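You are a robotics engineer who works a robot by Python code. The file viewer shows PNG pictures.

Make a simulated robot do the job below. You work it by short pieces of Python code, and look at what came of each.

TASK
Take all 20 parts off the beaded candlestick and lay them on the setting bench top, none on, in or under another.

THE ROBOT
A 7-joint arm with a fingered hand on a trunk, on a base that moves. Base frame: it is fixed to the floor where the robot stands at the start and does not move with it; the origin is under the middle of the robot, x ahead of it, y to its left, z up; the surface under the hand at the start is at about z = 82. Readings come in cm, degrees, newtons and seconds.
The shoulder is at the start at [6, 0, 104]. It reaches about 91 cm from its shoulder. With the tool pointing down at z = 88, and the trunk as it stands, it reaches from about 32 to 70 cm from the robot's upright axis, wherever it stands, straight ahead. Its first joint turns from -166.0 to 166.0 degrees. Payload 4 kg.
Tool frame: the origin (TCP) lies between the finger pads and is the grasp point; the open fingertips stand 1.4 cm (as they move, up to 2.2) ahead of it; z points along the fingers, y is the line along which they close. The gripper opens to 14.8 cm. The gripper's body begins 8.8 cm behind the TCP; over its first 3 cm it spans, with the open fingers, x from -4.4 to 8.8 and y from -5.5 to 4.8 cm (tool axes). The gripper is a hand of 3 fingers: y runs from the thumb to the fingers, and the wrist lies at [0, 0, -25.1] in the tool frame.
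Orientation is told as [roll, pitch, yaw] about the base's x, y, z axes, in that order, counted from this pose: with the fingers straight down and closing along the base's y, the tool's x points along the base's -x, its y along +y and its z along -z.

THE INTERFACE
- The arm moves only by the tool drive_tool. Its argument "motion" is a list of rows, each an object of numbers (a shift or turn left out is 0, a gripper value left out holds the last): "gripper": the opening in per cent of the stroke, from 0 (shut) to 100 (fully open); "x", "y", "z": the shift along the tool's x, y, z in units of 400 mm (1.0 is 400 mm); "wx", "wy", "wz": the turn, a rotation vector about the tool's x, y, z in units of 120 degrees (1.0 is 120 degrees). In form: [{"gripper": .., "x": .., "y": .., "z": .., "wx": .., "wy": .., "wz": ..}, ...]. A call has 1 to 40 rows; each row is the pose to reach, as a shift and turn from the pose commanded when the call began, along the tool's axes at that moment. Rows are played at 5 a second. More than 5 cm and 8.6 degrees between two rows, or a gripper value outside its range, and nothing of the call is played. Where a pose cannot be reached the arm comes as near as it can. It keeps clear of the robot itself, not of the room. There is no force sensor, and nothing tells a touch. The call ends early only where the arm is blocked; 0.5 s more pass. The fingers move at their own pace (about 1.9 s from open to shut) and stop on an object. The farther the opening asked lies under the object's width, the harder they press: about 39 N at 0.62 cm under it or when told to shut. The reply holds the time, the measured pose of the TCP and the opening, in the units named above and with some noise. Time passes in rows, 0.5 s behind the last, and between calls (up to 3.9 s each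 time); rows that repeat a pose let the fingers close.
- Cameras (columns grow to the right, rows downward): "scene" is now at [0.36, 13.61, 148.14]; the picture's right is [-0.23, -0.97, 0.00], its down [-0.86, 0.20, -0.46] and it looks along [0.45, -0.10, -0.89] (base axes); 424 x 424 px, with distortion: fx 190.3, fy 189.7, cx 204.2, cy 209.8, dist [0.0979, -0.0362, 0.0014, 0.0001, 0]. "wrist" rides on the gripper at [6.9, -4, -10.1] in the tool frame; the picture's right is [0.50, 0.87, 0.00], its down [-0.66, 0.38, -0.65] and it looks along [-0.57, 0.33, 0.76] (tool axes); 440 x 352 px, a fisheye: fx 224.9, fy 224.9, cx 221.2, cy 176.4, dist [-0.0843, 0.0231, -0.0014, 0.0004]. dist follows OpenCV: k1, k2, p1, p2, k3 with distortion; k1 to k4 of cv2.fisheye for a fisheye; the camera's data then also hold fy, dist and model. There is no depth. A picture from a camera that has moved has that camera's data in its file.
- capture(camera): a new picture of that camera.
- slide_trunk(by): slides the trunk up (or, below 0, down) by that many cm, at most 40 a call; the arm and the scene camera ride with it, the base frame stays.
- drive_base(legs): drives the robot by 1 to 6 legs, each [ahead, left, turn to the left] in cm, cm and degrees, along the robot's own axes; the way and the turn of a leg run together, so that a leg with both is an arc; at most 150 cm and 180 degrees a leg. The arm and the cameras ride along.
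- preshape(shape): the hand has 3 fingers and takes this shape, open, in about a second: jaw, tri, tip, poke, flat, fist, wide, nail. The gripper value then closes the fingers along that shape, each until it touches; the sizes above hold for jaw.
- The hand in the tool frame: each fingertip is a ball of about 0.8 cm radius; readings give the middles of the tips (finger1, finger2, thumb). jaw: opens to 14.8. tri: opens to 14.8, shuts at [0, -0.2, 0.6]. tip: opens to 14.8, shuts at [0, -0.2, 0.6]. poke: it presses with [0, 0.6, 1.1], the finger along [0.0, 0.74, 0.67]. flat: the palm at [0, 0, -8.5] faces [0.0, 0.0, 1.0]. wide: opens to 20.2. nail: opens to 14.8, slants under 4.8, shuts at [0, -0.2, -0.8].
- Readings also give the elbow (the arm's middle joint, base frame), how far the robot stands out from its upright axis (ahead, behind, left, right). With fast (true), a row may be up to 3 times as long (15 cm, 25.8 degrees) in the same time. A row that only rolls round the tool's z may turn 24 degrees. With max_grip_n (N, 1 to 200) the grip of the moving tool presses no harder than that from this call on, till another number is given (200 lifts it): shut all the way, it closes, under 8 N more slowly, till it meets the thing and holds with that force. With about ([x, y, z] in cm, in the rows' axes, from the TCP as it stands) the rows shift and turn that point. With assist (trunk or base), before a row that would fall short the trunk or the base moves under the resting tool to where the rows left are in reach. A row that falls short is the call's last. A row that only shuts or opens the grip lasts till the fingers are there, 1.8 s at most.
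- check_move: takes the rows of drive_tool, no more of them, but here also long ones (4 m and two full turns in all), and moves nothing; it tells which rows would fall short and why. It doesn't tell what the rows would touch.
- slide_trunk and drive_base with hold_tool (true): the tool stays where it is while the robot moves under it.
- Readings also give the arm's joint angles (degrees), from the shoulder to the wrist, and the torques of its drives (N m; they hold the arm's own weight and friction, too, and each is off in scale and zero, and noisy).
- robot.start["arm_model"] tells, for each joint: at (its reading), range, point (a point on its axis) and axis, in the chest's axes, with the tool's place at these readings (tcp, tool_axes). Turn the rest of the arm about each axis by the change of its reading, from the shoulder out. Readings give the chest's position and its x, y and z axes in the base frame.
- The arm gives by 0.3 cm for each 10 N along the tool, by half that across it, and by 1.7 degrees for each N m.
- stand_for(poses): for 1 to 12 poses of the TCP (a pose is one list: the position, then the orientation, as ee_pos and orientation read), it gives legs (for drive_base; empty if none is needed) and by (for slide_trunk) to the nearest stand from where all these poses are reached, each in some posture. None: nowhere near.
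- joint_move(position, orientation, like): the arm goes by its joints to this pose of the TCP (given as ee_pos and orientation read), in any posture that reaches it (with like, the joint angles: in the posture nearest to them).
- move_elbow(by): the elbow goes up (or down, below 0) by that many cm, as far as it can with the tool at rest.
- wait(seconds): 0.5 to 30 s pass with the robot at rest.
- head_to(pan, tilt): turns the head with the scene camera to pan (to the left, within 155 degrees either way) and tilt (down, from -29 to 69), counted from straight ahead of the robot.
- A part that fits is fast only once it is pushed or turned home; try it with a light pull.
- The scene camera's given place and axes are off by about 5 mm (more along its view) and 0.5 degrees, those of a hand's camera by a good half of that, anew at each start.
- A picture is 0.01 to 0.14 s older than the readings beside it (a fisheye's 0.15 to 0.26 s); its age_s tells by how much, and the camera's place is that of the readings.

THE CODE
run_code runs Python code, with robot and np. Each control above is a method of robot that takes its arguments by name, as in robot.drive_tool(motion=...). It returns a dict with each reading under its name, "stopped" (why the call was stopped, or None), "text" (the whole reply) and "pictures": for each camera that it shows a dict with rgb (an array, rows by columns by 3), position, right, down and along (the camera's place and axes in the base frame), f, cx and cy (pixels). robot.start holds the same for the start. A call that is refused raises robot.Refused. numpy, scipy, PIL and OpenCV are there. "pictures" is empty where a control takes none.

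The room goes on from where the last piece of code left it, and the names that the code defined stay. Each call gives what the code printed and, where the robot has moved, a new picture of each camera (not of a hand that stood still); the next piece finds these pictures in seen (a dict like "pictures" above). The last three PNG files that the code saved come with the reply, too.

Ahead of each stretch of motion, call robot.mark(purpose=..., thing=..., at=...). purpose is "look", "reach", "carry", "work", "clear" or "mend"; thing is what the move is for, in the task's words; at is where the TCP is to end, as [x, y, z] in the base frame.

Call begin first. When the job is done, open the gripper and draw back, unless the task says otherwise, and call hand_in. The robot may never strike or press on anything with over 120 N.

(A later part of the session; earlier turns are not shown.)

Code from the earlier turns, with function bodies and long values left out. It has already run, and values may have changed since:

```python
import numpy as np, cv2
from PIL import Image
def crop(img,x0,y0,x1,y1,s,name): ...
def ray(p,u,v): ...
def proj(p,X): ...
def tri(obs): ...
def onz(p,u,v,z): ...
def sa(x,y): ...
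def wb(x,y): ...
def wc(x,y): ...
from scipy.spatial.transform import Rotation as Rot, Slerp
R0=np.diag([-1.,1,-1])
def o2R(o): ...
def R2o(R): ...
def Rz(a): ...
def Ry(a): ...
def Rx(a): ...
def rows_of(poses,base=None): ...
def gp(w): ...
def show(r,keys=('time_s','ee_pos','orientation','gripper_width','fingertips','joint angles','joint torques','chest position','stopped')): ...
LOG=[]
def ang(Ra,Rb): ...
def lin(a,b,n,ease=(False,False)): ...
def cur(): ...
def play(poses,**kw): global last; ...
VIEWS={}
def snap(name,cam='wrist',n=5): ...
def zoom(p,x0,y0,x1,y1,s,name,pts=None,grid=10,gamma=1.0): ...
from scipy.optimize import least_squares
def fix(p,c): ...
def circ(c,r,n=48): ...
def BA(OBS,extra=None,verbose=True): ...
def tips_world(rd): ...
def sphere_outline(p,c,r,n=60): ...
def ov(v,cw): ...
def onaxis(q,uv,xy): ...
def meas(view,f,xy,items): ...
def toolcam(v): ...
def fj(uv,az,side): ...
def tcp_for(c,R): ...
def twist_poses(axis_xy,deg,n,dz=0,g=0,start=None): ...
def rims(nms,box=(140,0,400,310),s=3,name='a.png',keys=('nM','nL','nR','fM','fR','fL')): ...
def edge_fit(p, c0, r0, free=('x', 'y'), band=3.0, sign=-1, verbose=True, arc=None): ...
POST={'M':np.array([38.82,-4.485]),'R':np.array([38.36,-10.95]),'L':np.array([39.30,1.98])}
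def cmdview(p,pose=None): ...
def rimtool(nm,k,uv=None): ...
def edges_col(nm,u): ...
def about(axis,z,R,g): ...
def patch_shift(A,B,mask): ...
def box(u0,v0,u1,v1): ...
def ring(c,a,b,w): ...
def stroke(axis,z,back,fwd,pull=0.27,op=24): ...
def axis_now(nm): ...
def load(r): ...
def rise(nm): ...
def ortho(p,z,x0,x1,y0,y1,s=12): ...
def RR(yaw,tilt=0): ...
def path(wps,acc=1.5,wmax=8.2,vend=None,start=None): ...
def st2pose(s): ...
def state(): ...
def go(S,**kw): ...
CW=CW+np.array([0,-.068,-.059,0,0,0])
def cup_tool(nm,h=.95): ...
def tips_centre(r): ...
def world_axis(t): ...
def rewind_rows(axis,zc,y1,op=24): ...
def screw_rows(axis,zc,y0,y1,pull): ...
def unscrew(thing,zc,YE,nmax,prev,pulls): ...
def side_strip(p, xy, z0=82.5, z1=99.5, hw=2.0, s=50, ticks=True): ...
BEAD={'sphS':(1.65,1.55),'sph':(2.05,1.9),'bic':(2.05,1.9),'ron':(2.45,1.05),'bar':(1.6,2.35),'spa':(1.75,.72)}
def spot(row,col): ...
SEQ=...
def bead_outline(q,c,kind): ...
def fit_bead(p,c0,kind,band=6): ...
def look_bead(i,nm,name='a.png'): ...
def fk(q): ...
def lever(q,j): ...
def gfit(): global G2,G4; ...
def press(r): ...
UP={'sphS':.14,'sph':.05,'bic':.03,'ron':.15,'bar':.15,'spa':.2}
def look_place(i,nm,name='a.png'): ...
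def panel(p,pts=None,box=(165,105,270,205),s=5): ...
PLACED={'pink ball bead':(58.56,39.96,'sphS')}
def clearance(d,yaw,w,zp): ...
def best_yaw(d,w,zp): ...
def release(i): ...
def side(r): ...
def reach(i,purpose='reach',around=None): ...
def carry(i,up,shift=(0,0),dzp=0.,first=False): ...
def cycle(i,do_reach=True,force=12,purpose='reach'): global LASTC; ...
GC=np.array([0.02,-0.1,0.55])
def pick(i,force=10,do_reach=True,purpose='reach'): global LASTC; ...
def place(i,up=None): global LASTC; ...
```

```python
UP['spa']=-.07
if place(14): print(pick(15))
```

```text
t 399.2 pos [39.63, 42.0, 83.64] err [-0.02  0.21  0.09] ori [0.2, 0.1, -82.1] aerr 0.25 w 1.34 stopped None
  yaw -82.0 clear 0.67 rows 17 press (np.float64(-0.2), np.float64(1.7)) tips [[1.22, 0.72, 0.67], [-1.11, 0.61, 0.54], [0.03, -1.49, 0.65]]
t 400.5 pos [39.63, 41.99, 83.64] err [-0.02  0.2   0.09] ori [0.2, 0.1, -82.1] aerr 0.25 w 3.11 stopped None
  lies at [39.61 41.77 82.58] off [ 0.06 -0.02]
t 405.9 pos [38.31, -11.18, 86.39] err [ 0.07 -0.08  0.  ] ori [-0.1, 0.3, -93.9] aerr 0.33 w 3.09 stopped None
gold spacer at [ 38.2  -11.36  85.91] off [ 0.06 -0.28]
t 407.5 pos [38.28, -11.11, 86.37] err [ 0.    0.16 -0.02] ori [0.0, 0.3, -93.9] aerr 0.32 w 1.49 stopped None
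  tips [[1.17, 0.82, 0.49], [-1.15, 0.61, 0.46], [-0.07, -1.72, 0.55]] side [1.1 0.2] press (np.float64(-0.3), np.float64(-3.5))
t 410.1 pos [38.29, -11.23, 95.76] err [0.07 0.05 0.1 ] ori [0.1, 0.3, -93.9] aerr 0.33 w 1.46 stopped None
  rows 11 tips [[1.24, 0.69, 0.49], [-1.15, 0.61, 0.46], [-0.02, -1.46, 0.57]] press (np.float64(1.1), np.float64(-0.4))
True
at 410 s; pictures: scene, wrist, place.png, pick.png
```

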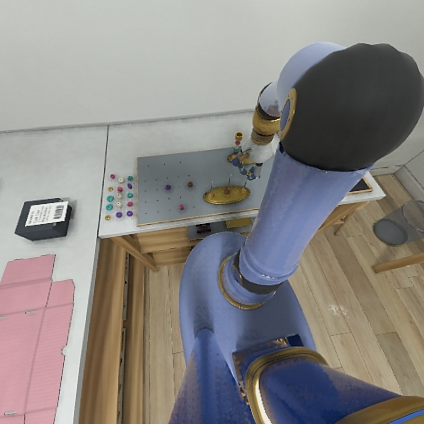

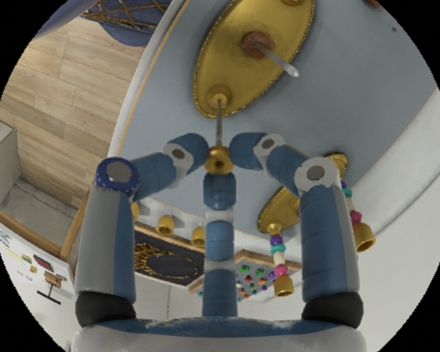

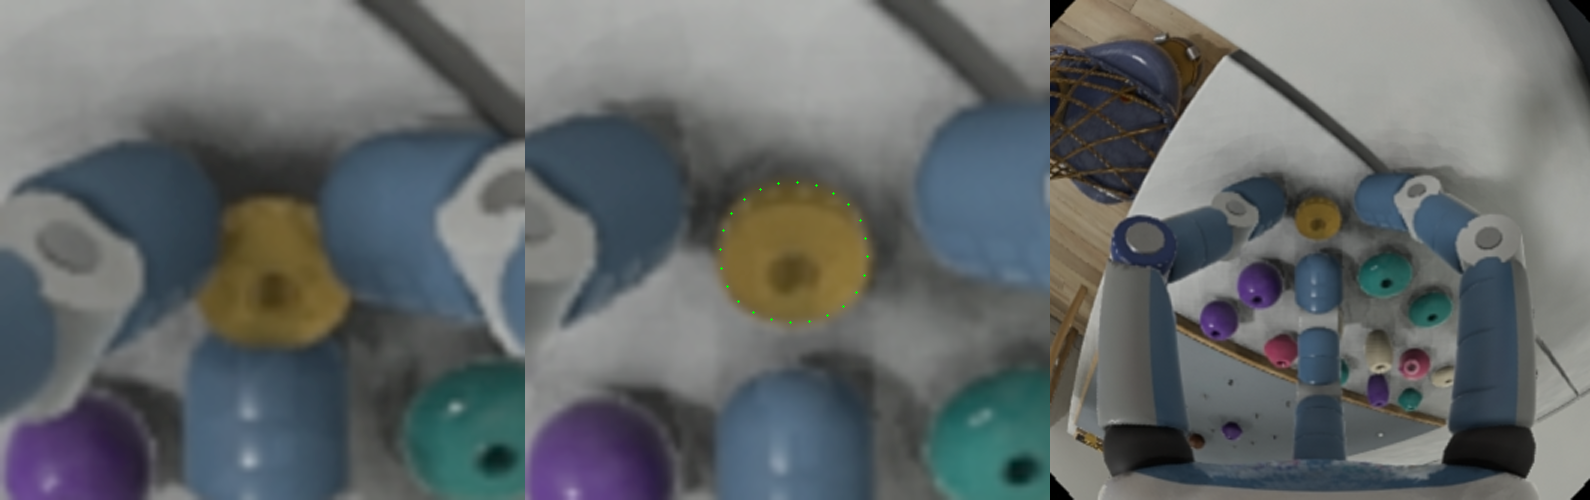

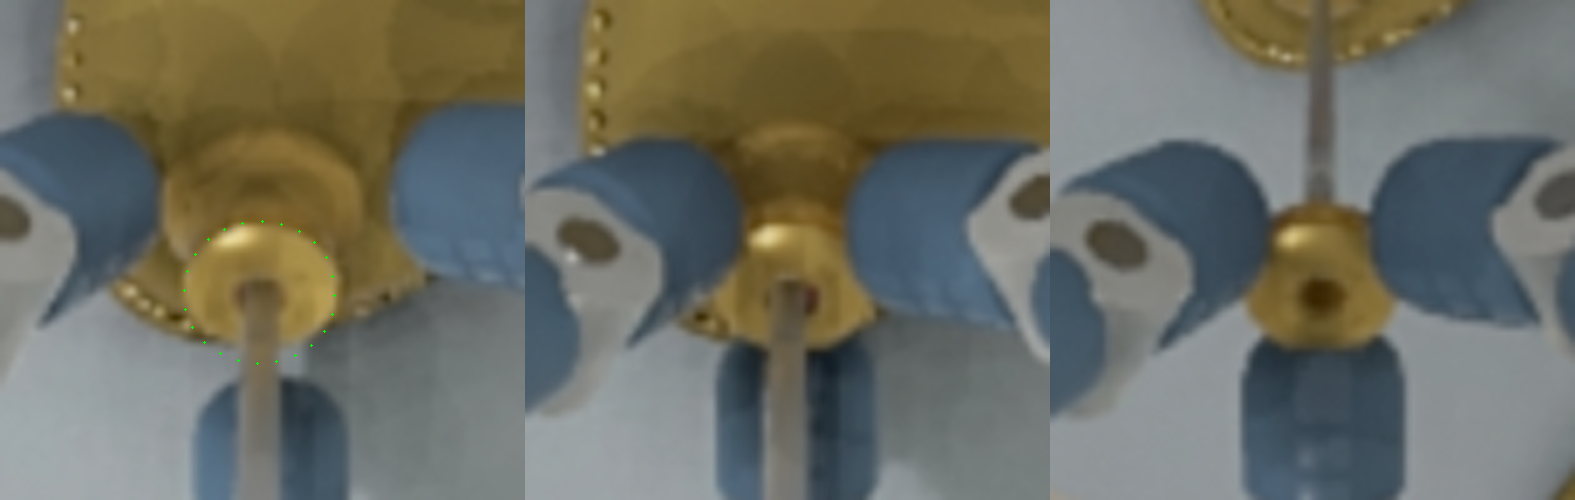

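```python
SEQ[15]=SEQ[15][:4]+((0.08,'C'),)
print(place(15))
TC=fix(cmdview(VIEWS['b6'],(np.zeros(3),np.eye(3),0)),CW)
for nm,uv,az in [('f1 pip',(331,171),30),('th pip',(102,170),270),('f1 dip',(283,138),30),('th dip',(161,147),270)]: print(nm,fj(uv,az,.95))
outs=[]
for nm,xy in(('b6',POST['R']),('g5',POST['R']),('b14',POST['M']),('b12',POST['M']),('b15',POST['M'])):
    outs.append(side_strip(fix(cmdview(VIEWS[nm]),CW),xy,z0=82.5,z1=88.5,hw=2.2,s=80))
Image.fromarray(np.hstack(outs)).save('a.png')
```

```text
t 414.4 pos [35.78, 42.08, 83.62] err [-0.    0.06  0.07] ori [-0.3, 0.2, -103.0] aerr 0.36 w 1.46 stopped None
  yaw -103.0 clear 1.0 rows 21 press (np.float64(-0.6), np.float64(1.0)) tips [[1.22, 0.52, 0.49], [-1.0, 0.62, 0.51], [-0.02, -1.46, 0.57]]
t 415.6 pos [35.77, 42.07, 83.65] err [-0.01  0.05  0.1 ] ori [-0.3, 0.2, -103.0] aerr 0.36 w 3.04 stopped None
  lies at [35.73 42.16 82.58] off [0.04 0.1 ]
True
f1 pip (np.float64(5.08), np.float64(-4.5))
th pip (np.float64(5.24), np.float64(-4.54))
f1 dip (np.float64(3.9), np.float64(-1.47))
th dip (np.float64(3.46), np.float64(-1.9))
at 416 s; pictures: scene, wrist, place.png, a.png
```

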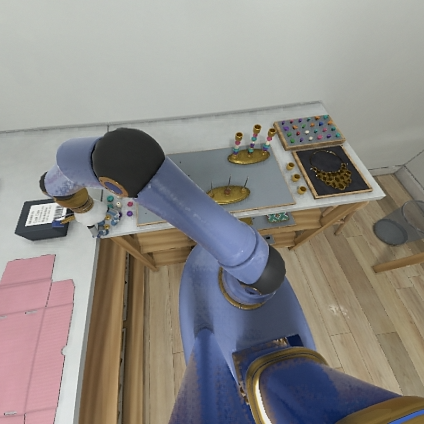

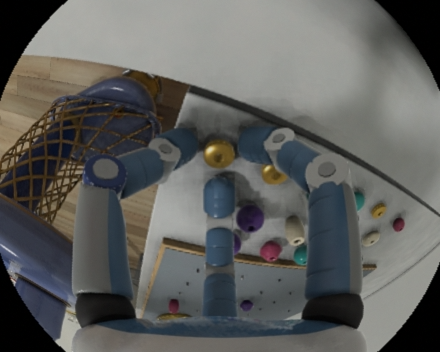

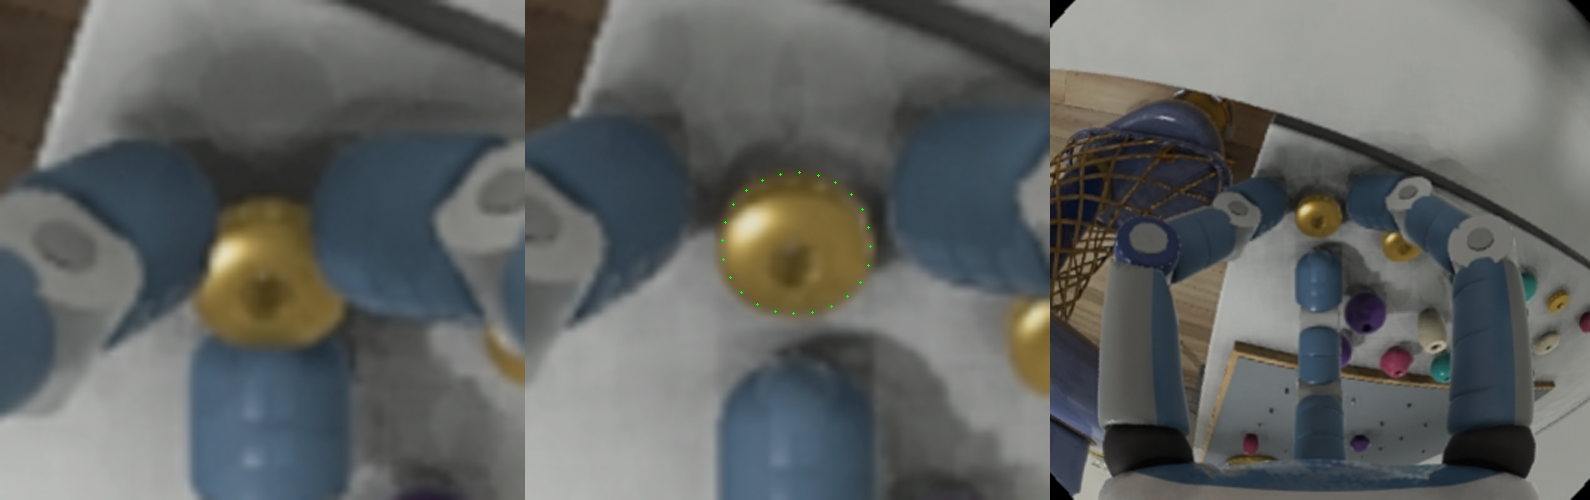

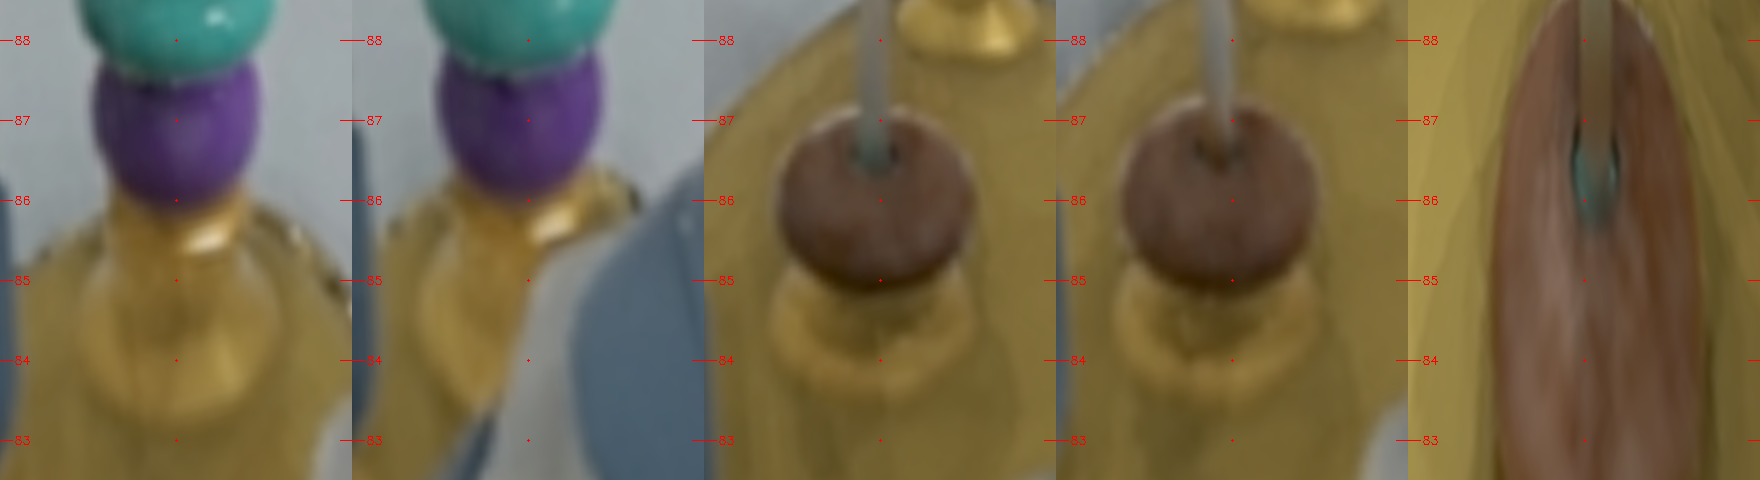

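```python
def RR(yaw,tilt=0): return Rz(yaw)@Rot.from_rotvec(np.array([-.5,-.8660254,0])*tilt,degrees=True).as_matrix()@R0
TI=29.;YB=-154.
xy=np.array([38.47,-4.52])+[.1,0]
s=state();a=s[:3].copy();e=s[:2]-[6,0];e/=np.linalg.norm(e);a[:2]-=.15*e
op=gp(3.0)
ps,S=path([(a+[0,0,.35],s[3],0,s[5],.5,0),(a+[0,0,1.8],s[3],0,s[5],.8,0),(a+[0,0,9],s[3],0,s[5],2.6,4.),([37.8,9,99.8],-142,22,op,4.7,4),([*xy,99.8],YB,TI,op,4,1.3),([*xy,88.3],YB,TI,op,1.5,0)],vend=.15,acc=1.2)
print(len(S),RR(YB,TI)[:,2].round(2))
chk=robot.check_move(motion=rows_of(ps+[st2pose(np.r_[xy,86.3,YB,TI,op]),st2pose(np.r_[xy,88.6,YB,0,op])]));print(chk['text'])
if chk['text'].startswith('every row'):
    robot.mark(purpose='reach',thing='brown disc bead',at=st2pose(np.r_[xy,86.35,YB,TI,op])[0].round(1).tolist())
    r=go(list(S)+[S[-1]]);show(r)
    p=snap('t0');q=fix(cmdview(p),CW);c,_=fit_bead(p,[38.47,-4.52,86.04],'ron');print(c)
    pts=[(*u,(0,255,0)) for u in bead_outline(q,c,'ron')[::2]]+[(*u,(255,0,0)) for u in proj(q,[[*c[:2],z] for z in np.arange(96.7,86.5,-.5)])]
    zoom(p,0,0,440,352,3,'a.png',pts,gamma=.8,grid=20)
    s_=snap('st0','scene');zoom(s_,190,130,290,215,10,'b.png')
```

```text
25 [-0.48  0.03 -0.87]
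every row is in reach
fingertips at the last pose, as now bent (base frame): [[40.8, -4.7, 88.6], [37.3, -6.5, 88.7], [37.5, -2.6, 88.6]]
t 421.0 pos [38.77, -4.63, 88.85] err [-0.09  0.01  0.08] ori [-15.4, -24.9, -150.4] aerr 0.24 w 3.04 stopped None
time_s: 421.0 | ee_pos: [38.77, -4.63, 88.85] | orientation: [-15.4, -24.9, -150.4] | gripper_width: 3.04 | fingertips: [[2.06, 1.19, 0.61], [-1.94, 1.18, 0.58], [0.05, -2.33, 0.6]] | joint angles: [-8.6, 31.6, -19.8, 105.5, 7.0, 73.7, 49.1] | joint torques: [-0.01, -14.65, -1.45, -4.07, -0.02, 0.42, -0.01] | chest position: [-0.04, -0.05, 103.98] | stopped: None
[38.21 -4.32 86.04]
at 421 s; pictures: scene, wrist, a.png, b.png
```

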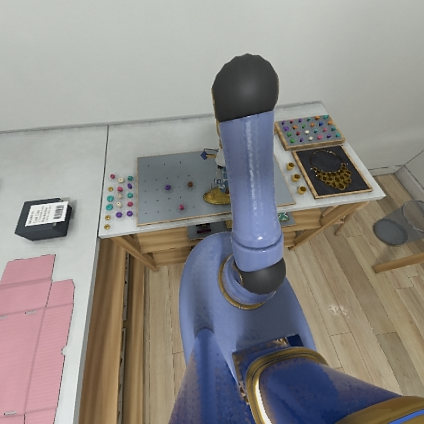

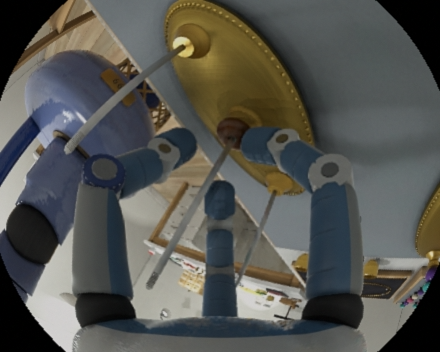

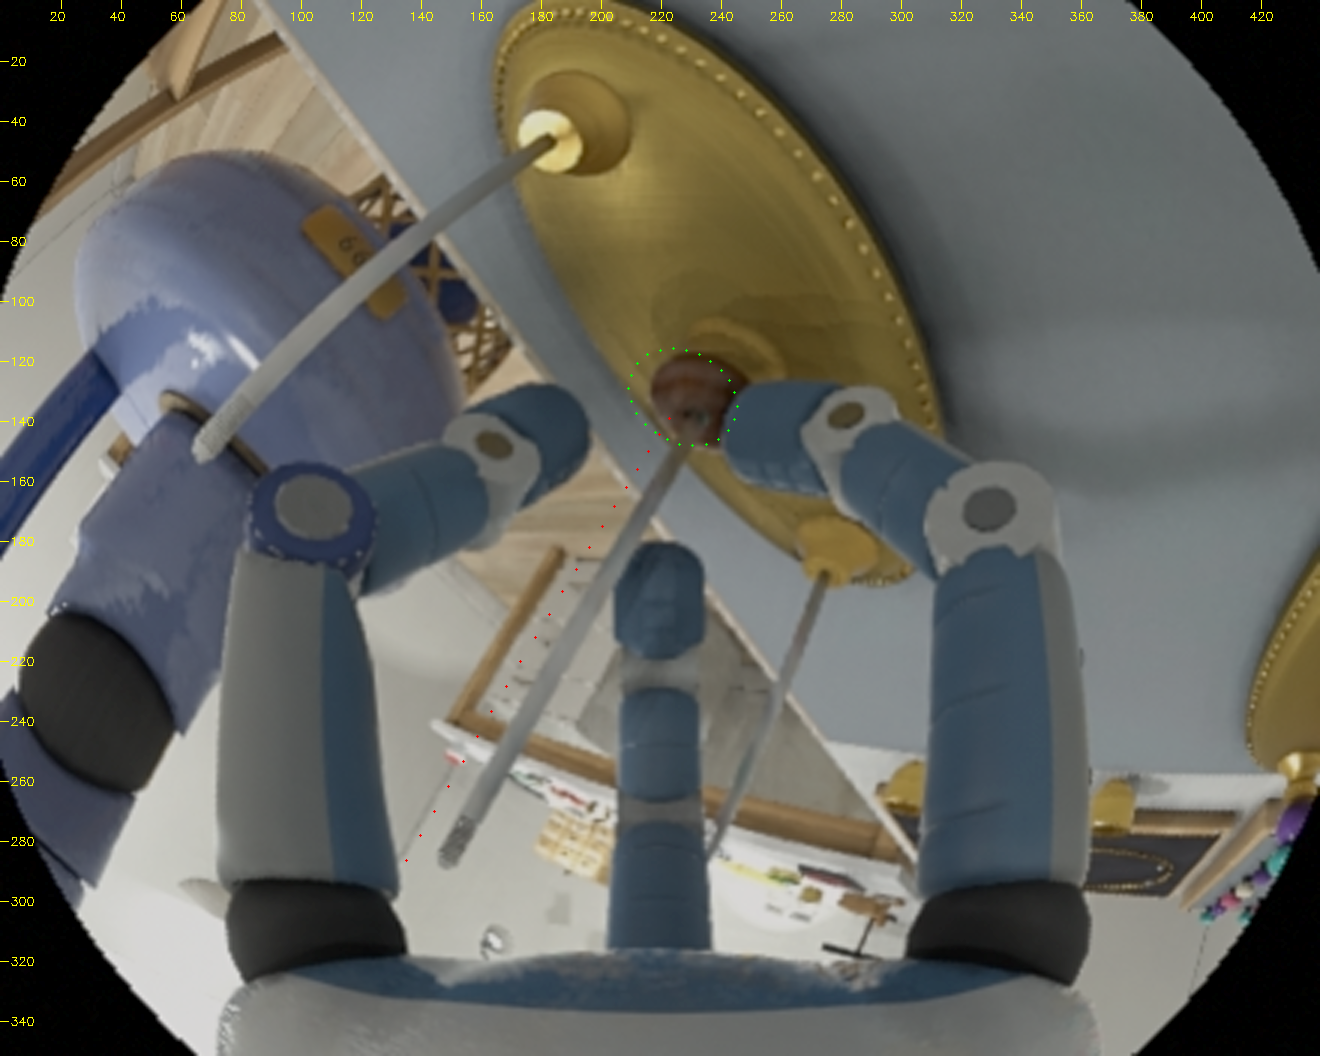

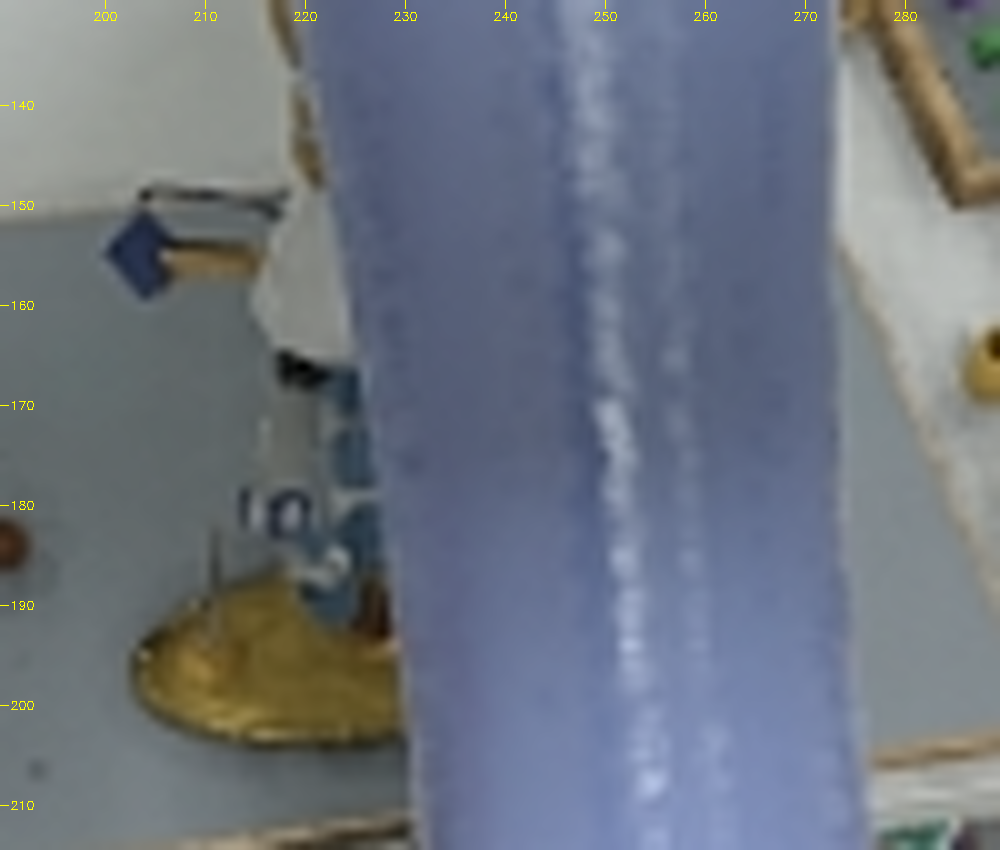

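```python
ob=[('M',96.65,(148.7,287)),('M',86.55,(231,137.5)),('L',94.0,(66.5,152)),('L',85.55,(182.5,46.5)),('R',85.55,(275,188))]
for k,z,uv in ob: print(k,z,onz(q,*uv,z))
def res(x):
    e=np.array([np.sin(np.radians(x[3])),np.cos(np.radians(x[3]))])*6.48;P_={'M':x[:2],'L':x[:2]+e,'R':x[:2]-e}
    return np.concatenate([proj(q,[*P_[k],z+x[2]])[0]-uv for k,z,uv in ob])
s_=least_squares(res,[38.5,-4.5,0,4]);print(s_.x.round(2),s_.fun.round(1),state())
```

```text
M 96.65 [35.5  -6.91 96.65]
M 86.55 [38.74 -4.45 86.55]
L 94.0 [39.41  1.79 94.  ]
L 85.55 [39.11  1.87 85.55]
R 85.55 [ 38.54 -10.72  85.55]
[38.6  -4.66 -0.19  2.59] [-2.5  0.9  1.3  0.9  1.3 -2.  -0.1  1.2  0.2  1.4] [  38.57         -4.52         88.3        -154.           29.
   20.27027027]
at 421 s; pictures: none, as the robot has not moved
```

```python
s=state();xy=np.array([38.68,-4.58])
ps,S=path([([*xy,87.6],YB,TI,op,.5,0),([*xy,86.35],YB,TI,op,.5,0)],vend=.15)
r=go(list(S)+[S[-1]]);show(r);print(press(r))
p=snap('t1');q=fix(cmdview(p),CW)
pts=[(*u,(0,255,0)) for u in bead_outline(q,[38.6,-4.58,86.0],'ron')[::2]]
Image.fromarray(np.hstack([zoom(p,160,100,290,210,7,None,pts,gamma=.7,grid=20),zoom(p,60,130,260,350,3.5,None,None,gamma=.8,grid=0)])).save('a.png')
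```

```text
t 422.3 pos [38.82, -4.77, 86.81] err [-0.15 -0.07 -0.01] ori [-15.5, -24.9, -150.4] aerr 0.18 w 3.04 stopped None
time_s: 422.3 | ee_pos: [38.82, -4.77, 86.81] | orientation: [-15.5, -24.9, -150.4] | gripper_width: 3.04 | fingertips: [[2.06, 1.19, 0.61], [-1.94, 1.18, 0.58], [0.05, -2.33, 0.6]] | joint angles: [-8.0, 34.0, -19.4, 105.8, 7.7, 71.1, 48.6] | joint torques: [0.03, -15.15, -1.44, -3.82, -0.07, 0.37, 0.04] | chest position: [-0.03, -0.05, 103.98] | stopped: None
(np.float64(0.2), np.float64(6.2))
at 422 s; pictures: scene, wrist, a.png
```

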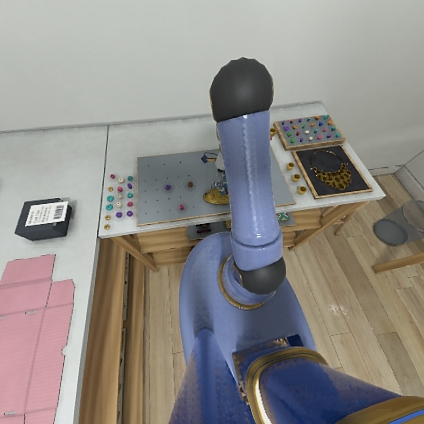

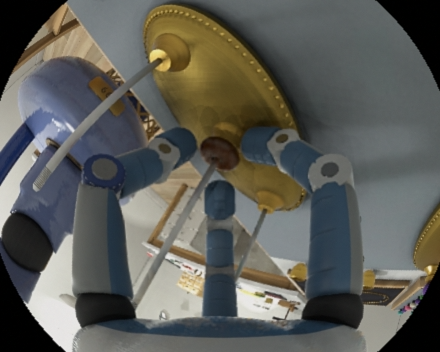

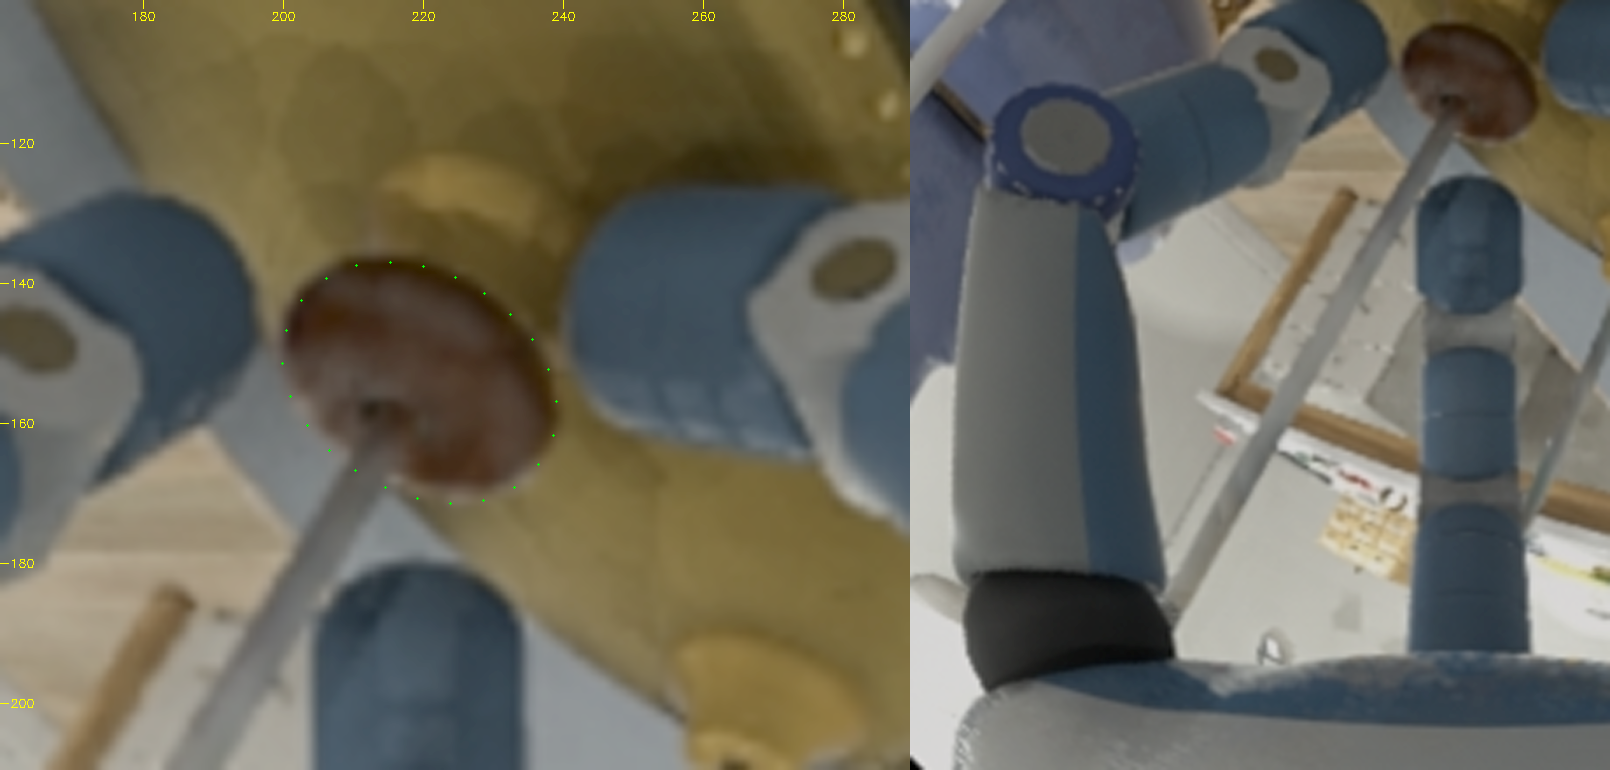

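```python
s=state();s[2]-=.15;s1=s.copy();s1[5]=0
r=go([s,s1,s1],max_grip_n=7);show(r);print(press(r))
pan=[panel(snap('t2'),s=6)]
robot.mark(purpose='carry',thing='brown disc bead',at=[35.5,36.5,83.6])
if r['gripper_width']>1.3:
    r=go([s1+np.r_[0,0,d,0,0,0] for d in(.2,.55,1.0,1.5,2.0,2.4,2.4)]);show(r);print(press(r))
    pan.append(panel(snap('t3'),s=6))
Image.fromarray(np.hstack(pan)).save('a.png')
```

```text
t 423.8 pos [38.81, -4.74, 86.8] err [-0.16 -0.04  0.13] ori [-15.5, -24.9, -150.4] aerr 0.18 w 1.82 stopped None
time_s: 423.8 | ee_pos: [38.81, -4.74, 86.8] | orientation: [-15.5, -24.9, -150.4] | gripper_width: 1.82 | fingertips: [[1.51, 0.91, 0.53], [-1.4, 0.86, 0.59], [-0.03, -1.65, 0.62]] | joint angles: [-8.0, 34.0, -19.3, 105.8, 7.7, 71.1, 48.6] | joint torques: [0.14, -13.51, -1.73, -4.38, -0.07, 0.03, 0.04] | chest position: [-0.06, -0.05, 103.98] | stopped: None
(np.float64(5.4), np.float64(1.5))
t 425.6 pos [39.13, -4.65, 89.17] err [0.16 0.05 0.1 ] ori [-15.3, -24.7, -150.6] aerr 0.22 w 1.7 stopped None
time_s: 425.6 | ee_pos: [39.13, -4.65, 89.17] | orientation: [-15.3, -24.7, -150.6] | gripper_width: 1.7 | fingertips: [[1.44, 0.83, 0.55], [-0.77, 0.47, 0.21], [0.0, -1.22, 0.41]] | joint angles: [-8.4, 31.4, -19.8, 105.1, 6.9, 74.1, 49.1] | joint torques: [0.04, -13.56, -1.39, -2.98, -0.31, 1.59, 0.05] | chest position: [-0.0, -0.05, 103.98] | stopped: None
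(np.float64(4.0), np.float64(13.9))
at 426 s; pictures: scene, wrist, a.png
```

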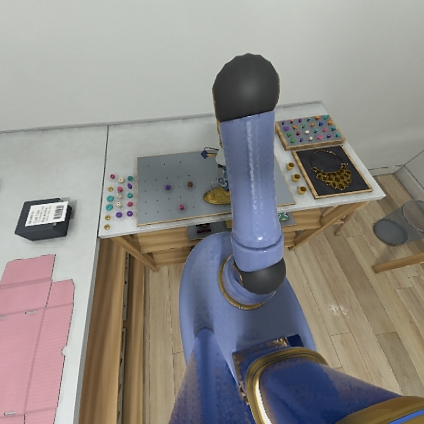

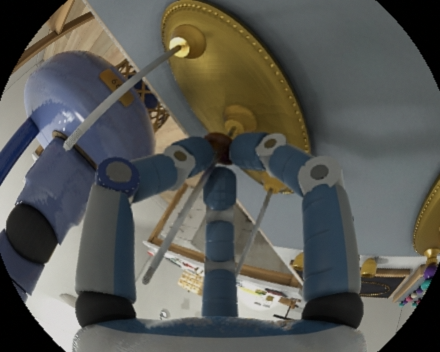

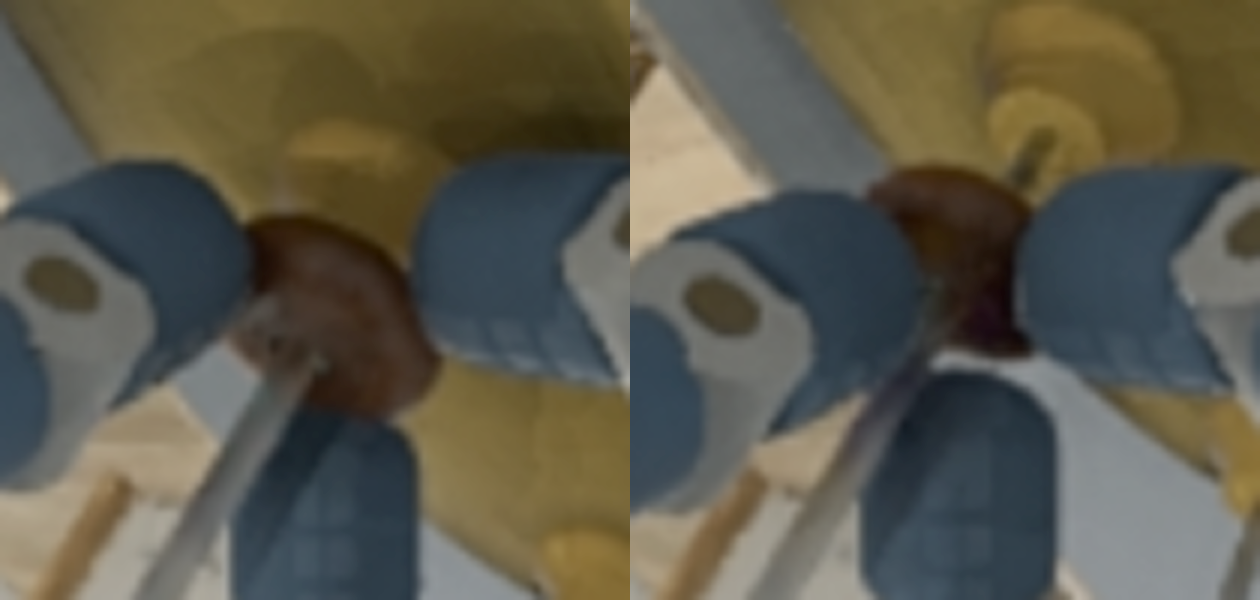

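```python
print(state())
print(SEQ[16], BEAD, UP)
p=snap('w_now')
```

```text
[  38.68   -4.58   88.6  -154.     29.      0.  ]
('M', 'brown disc bead', 'ron', 86.07, (0, 'B')) {'sphS': (1.65, 1.55), 'sph': (2.05, 1.9), 'bic': (2.05, 1.9), 'ron': (2.45, 1.05), 'bar': (1.6, 2.35), 'spa': (1.75, 0.72)} {'sphS': -0.08, 'sph': -0.14, 'bic': -0.3, 'ron': 0.0, 'bar': 0.0, 'spa': -0.07}
at 426 s; pictures: none, as the robot has not moved
```

```python
p=VIEWS['w_now']
zoom(p,140,80,300,240,6,'a.png',gamma=.7,grid=20)
Image.fromarray(cv2.resize(p['rgb'],None,fx=2,fy=2,interpolation=cv2.INTER_CUBIC)).save('b.png')
ps_=snap('s_now','scene')
Image.fromarray(cv2.resize(ps_['rgb'],None,fx=2,fy=2,interpolation=cv2.INTER_CUBIC)).save('c.png')
print(LOG[-1] if not isinstance(LOG[-1],dict) else {k:v for k,v in LOG[-1].items() if k not in('pictures',)})
print(PLACED)
```

```text
{'stopped': None, 'text': "time_s: 425.6\nee_pos: [39.13, -4.65, 89.17]\norientation: [-15.3, -24.7, -150.6]\ngripper_width: 1.7\nshape: jaw\nfingertips: [[1.44, 0.83, 0.55], [-0.77, 0.47, 0.21], [0.0, -1.22, 0.41]]\njoint angles: [-8.4, 31.4, -19.8, 105.1, 6.9, 74.1, 49.1]\njoint torques: [0.04, -13.56, -1.39, -2.98, -0.31, 1.59, 0.05]\nelbow: [26.29, 1.95, 130.96]\njoints allow a turn about the tool's z of: [170.0, -290.0]\ntrunk travel left (down, up): [-47.6, 11.4]\nrobot x, y, heading: [0.07, 0.14, -0.1]\nstands out: [57.0, 28.5, 32.4, 26.1]\nchest position: [-0.0, -0.05, 103.98]\nchest axes: [[1.0, 0.0, -0.0005], [0.0, 1.0, -0.0001], [0.0005, 0.0001, 1.0]]\nhead pan, tilt: [-13.1, 62.6]", 'time_s': 425.6, 'ee_pos': [39.13, -4.65, 89.17], 'orientation': [-15.3, -24.7, -150.6], 'gripper_width': 1.7, 'shape': 'jaw', 'fingertips': [[1.44, 0.83, 0.55], [-0.77, 0.47, 0.21], [0.0, -1.22, 0.41]], 'joint angles':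 [-8.4, 31.4, -19.8, 105.1, 6.9, 74.1, 49.1], 'joint torques': [0.04, -13.56, -1.39, -2.98, -0.31, 1.59, 0.05], 'elbow': [26.29, 1.95, 130.96], "joints allow a turn about the tool's z of": [170.0, -290.0], 'trunk travel left (down, up)': [-47.6, 11.4], 'robot x, y, heading': [0.07, 0.14, -0.1], 'stands out': [57.0, 28.5, 32.4, 26.1], 'chest position': [-0.0, -0.05, 103.98], 'chest axes': [[1.0, 0.0, -0.0005], [0.0, 1.0, -0.0001], [0.0005, 0.0001, 1.0]], 'head pan, tilt': [-13.1, 62.6]}
{'pink ball bead': (58.56, 39.96, 'sphS'), 'M teal bicone bead': (np.float64(55.96728), np.float64(32.81362), 'bic'), 'M white disc bead': (np.float64(56.33638), np.float64(36.66426), 'ron'), 'M purple barrel bead': (np.float64(51.837360000000004), np.float64(33.14342), 'bar'), 'L pink bicone bead': (np.float64(51.627179999999996), np.float64(36.99476), 'bic'), 'M gold spacer': (np.float64(52.67556), np.float64(40.864700000000006), 'spa'), 'M teal ball bead': (np.float64(47.28744), np.float64(33.293220000000005), 'sph'), 'L white barrel bead': (np.float64(47.816539999999996), np.float64(37.30385999999999), 'bar'), 'L teal disc bead': (np.float64(48.08564), np.float64(41.07450000000001), 'ron'), 'R pink bicone bead': (np.float64(43.277519999999996), np.float64(33.583020000000005), 'bic'), 'R white barrel bead': (np.float64(43.64662), np.float64(37.59365999999999), 'bar'), 'R teal disc bead': (np.float64(43.875719999999994), np.float64(41.5043), 'ron'), 'L purple ball bead': (np.float64(39.187599999999996), np.float64(33.872820000000004), 'sph'), 'R purple ball bead': (np.float64(39.33669999999999), np.float64(37.84346), 'sph'), 'L gold spacer': (np.float64(39.605799999999995), np.float64(41.7741), 'spa'), 'R gold spacer': (np.float64(35.731073599999995), np.float64(42.160716), 'spa')}
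at 426 s; pictures: a.png, b.png, c.png
```

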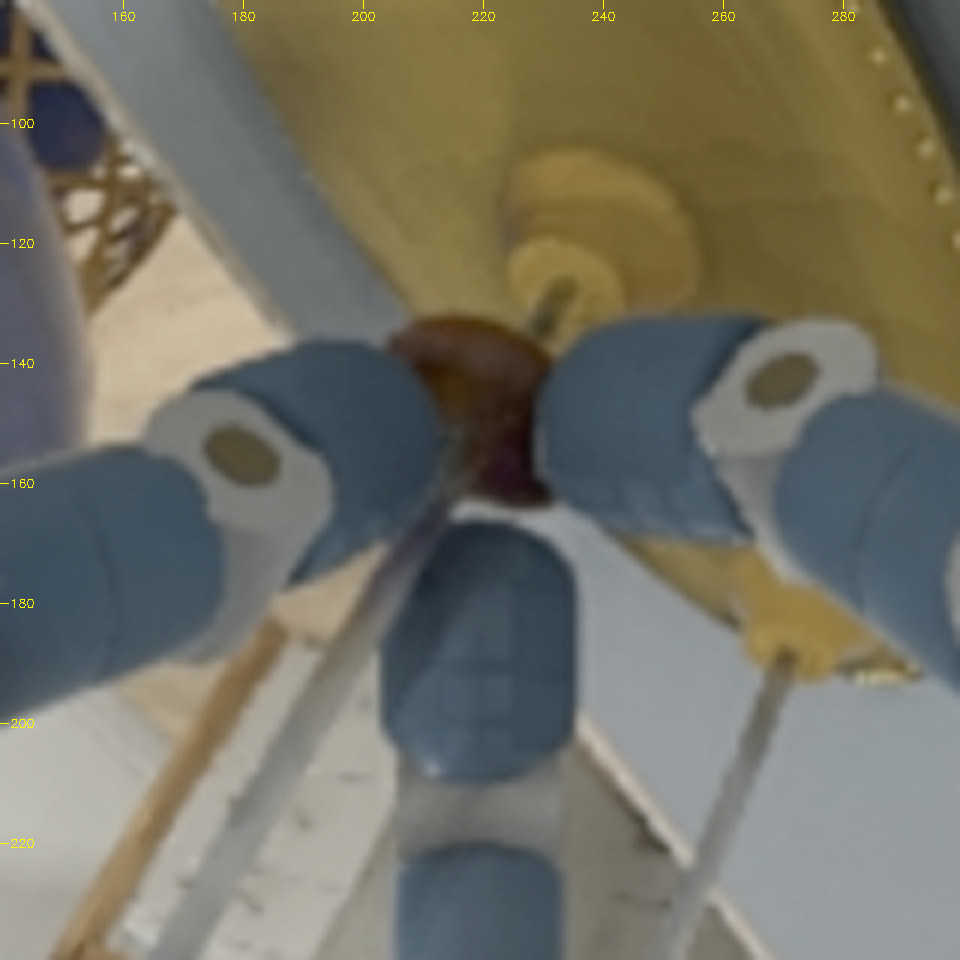

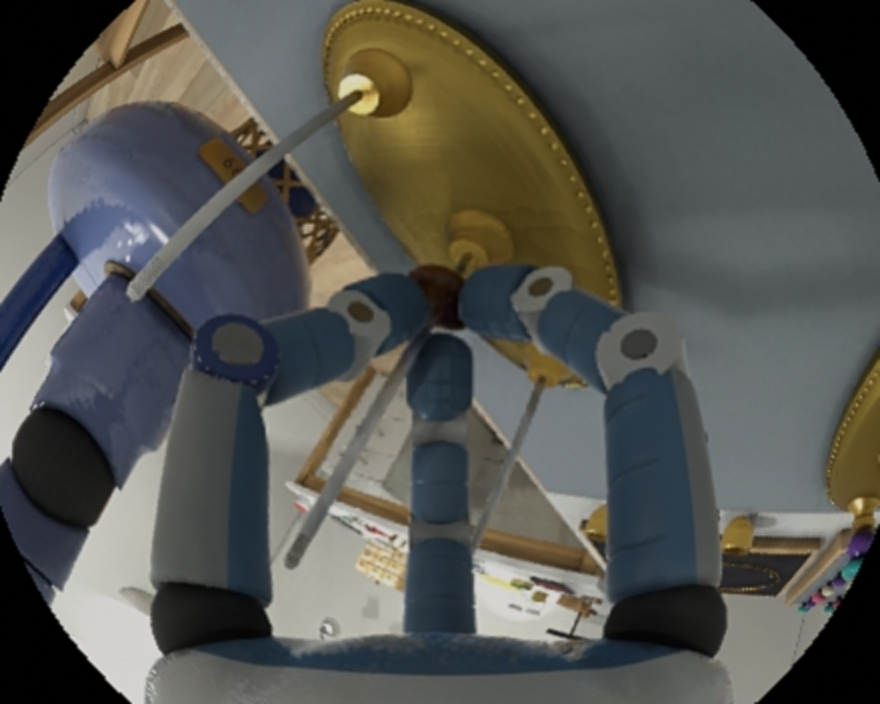

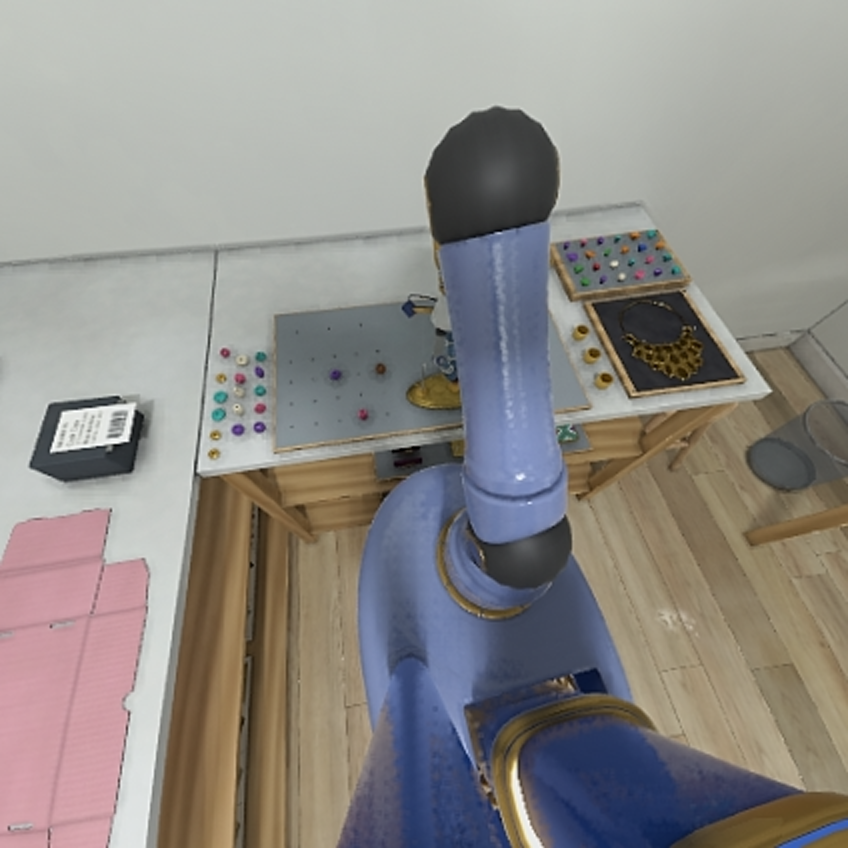

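```python
p=VIEWS['w_now'];q=fix(cmdview(p),CW)
s=state();pp,R,_=st2pose(s)
tips=np.array(LOG[-1]['fingertips'])
W=pp+tips@R.T
print('tips world',W.round(2))
print('POST',POST)
# rod line projection and disc fit
pts=[]
for z in np.arange(85.55,96.8,.5):
    pts.append((*proj(q,[*POST['M'],z])[0],(255,0,0)))
best=[]
im=[]
for z in (87.3,87.6,87.9,88.2):
    c=np.array([*POST['M'],z])
    im.append(zoom(p,180,100,270,190,5,None,pts+[(*u,(0,255,0)) for u in bead_outline(q,c,'ron')],gamma=.7))
Image.fromarray(np.vstack([np.hstack(im[:2]),np.hstack(im[2:])])).save('a.png')
for k in LOG[-8:]: print(k['time_s'],k['ee_pos'],k['orientation'],k['fingertips'],k['joint torques'])
print(list(VIEWS)[-12:])
```

```text
tips world [[40.15 -4.78 87.78]
 [38.43 -5.45 89.09]
 [38.31 -3.59 89.  ]]
POST {'M': array([38.486, -4.524]), 'R': array([ 38.16466667, -11.188     ]), 'L': array([39.018,  1.916])}
407.5 [38.28, -11.11, 86.37] [0.0, 0.3, -93.9] [[1.17, 0.82, 0.49], [-1.15, 0.61, 0.46], [-0.07, -1.72, 0.55]] [-0.36, -10.14, -0.82, -4.89, 0.16, -0.26, 0.09]
410.1 [38.29, -11.23, 95.76] [0.1, 0.3, -93.9] [[1.24, 0.69, 0.49], [-1.15, 0.61, 0.46], [-0.02, -1.46, 0.57]] [-0.05, -7.53, -0.31, -5.54, 0.06, 0.05, 0.05]
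414.4 [35.78, 42.08, 83.62] [-0.3, 0.2, -103.0] [[1.22, 0.52, 0.49], [-1.0, 0.62, 0.51], [-0.02, -1.46, 0.57]] [0.03, -17.99, 0.13, -4.89, 0.1, -0.11, 0.07]
415.6 [35.77, 42.07, 83.65] [-0.3, 0.2, -103.0] [[1.96, 1.13, 0.55], [-1.91, 1.11, 0.5], [0.05, -2.33, 0.6]] [-0.07, -17.38, 0.19, -5.3, 0.03, -0.03, 0.06]
421.0 [38.77, -4.63, 88.85] [-15.4, -24.9, -150.4] [[2.06, 1.19, 0.61], [-1.94, 1.18, 0.58], [0.05, -2.33, 0.6]] [-0.01, -14.65, -1.45, -4.07, -0.02, 0.42, -0.01]
422.3 [38.82, -4.77, 86.81] [-15.5, -24.9, -150.4] [[2.06, 1.19, 0.61], [-1.94, 1.18, 0.58], [0.05, -2.33, 0.6]] [0.03, -15.15, -1.44, -3.82, -0.07, 0.37, 0.04]
423.8 [38.81, -4.74, 86.8] [-15.5, -24.9, -150.4] [[1.51, 0.91, 0.53], [-1.4, 0.86, 0.59], [-0.03, -1.65, 0.62]] [0.14, -13.51, -1.73, -4.38, -0.07, 0.03, 0.04]
425.6 [39.13, -4.65, 89.17] [-15.3, -24.7, -150.6] [[1.44, 0.83, 0.55], [-0.77, 0.47, 0.21], [0.0, -1.22, 0.41]] [0.04, -13.56, -1.39, -2.98, -0.31, 1.59, 0.05]
['b15', 'g15', 'h15', 'p15', 'r15', 't0', 'st0', 't1', 't2', 't3', 'w_now', 's_now']
at 426 s; pictures: a.png
```

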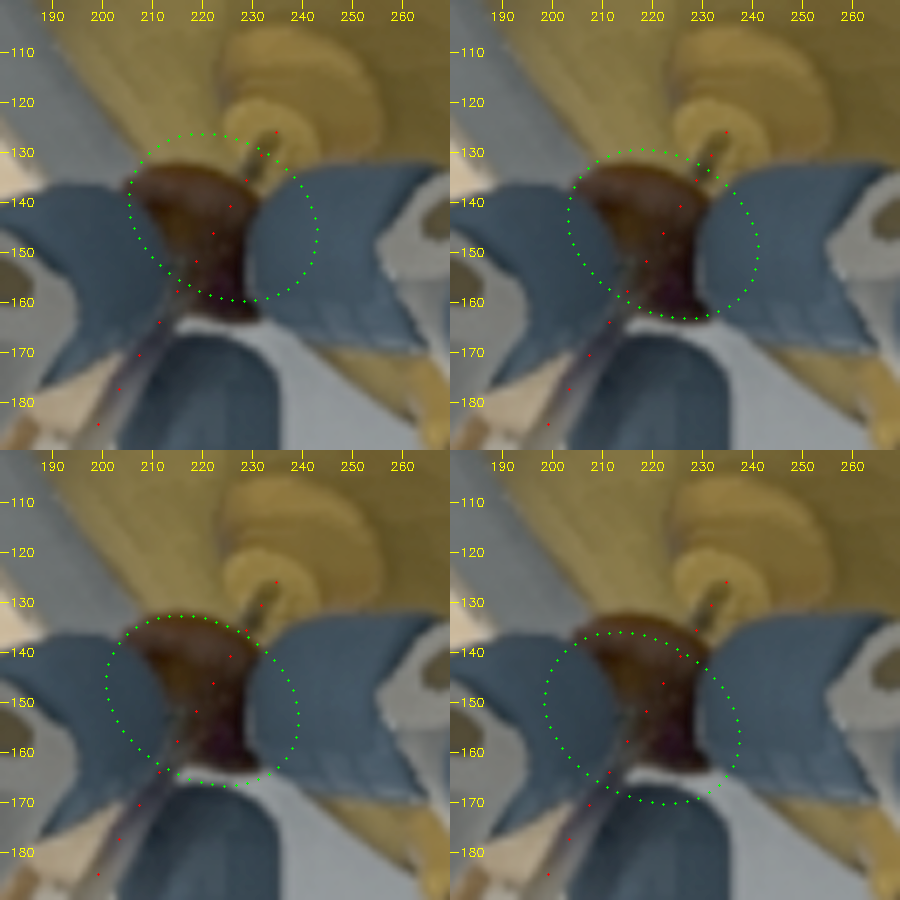

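```python
RODM=np.array([38.49,-4.53])
def fstate(t1,r,z,tilt,g,yaw=-154.):
    e=np.array([np.cos(np.radians(yaw+150)),np.sin(np.radians(yaw+150))])
    f=np.r_[RODM+e*r,z]
    return np.r_[f-RR(yaw,tilt)@(np.array(t1)-GC),yaw,tilt,g]
def tipsw(r=None):
    r=r or LOG[-1];pp,R,_=st2pose(state());W=pp+np.array(r['fingertips'])@R.T
    return np.c_[W,np.linalg.norm(W[:,:2]-RODM,axis=1)].round(2)
s=state()
t1=np.array([1.89,1.09,.57])
a=fstate(t1,2.12,85.42,29,gp(2.8));print(a.round(2))
robot.mark(purpose='mend',thing='brown disc bead',at=st2pose(a)[0].round(1).tolist())
S=[]
for dz in(.3,.85,1.35,1.62):
    u=s.copy();u[2]-=dz;S.append(u)
u=S[-1].copy();u[5]=gp(2.8);S.append(u)
S.append((u+a)/2);S.append(a)
print(np.array(S).round(2))
r=go(S);show(r);print(tipsw())
p=snap('u0');q=fix(cmdview(p),CW)
im=[zoom(p,170,90,280,200,6,None,[(*u,(0,255,0)) for u in bead_outline(q,np.r_[RODM,86.05],'ron')],gamma=.7),zoom(p,60,20,390,350,2,None,grid=0)]
Image.fromarray(np.hstack(im)).save('a.png')
```

```text
[  38.69   -4.45   86.51 -154.     29.     18.92]
[[  38.68   -4.58   88.3  -154.     29.      0.  ]
 [  38.68   -4.58   87.75 -154.     29.      0.  ]
 [  38.68   -4.58   87.25 -154.     29.      0.  ]
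 [  38.68   -4.58   86.98 -154.     29.      0.  ]
 [  38.68   -4.58   86.98 -154.     29.     18.92]
 [  38.68   -4.51   86.75 -154.     29.     18.92]
 [  38.69   -4.45   86.51 -154.     29.     18.92]]
t 428.0 pos [38.94, -4.48, 87.03] err [-0.04  0.09  0.05] ori [-15.5, -24.9, -150.5] aerr 0.1 w 2.84 stopped None
time_s: 428.0 | ee_pos: [38.94, -4.48, 87.03] | orientation: [-15.5, -24.9, -150.5] | gripper_width: 2.84 | fingertips: [[1.89, 1.08, 0.62], [-1.77, 1.13, 0.49], [0.03, -2.09, 0.45]] | joint angles: [-8.2, 33.6, -19.3, 105.8, 7.6, 71.5, 48.9] | joint torques: [-0.4, -14.29, -1.34, -4.31, 0.02, 0.46, 0.1] | chest position: [-0.04, -0.06, 103.98] | stopped: None
[[40.58 -4.67 85.38  2.09]
 [37.77 -6.35 87.02  1.96]
 [38.   -2.67 87.08  1.93]]
at 428 s; pictures: scene, wrist, a.png
```

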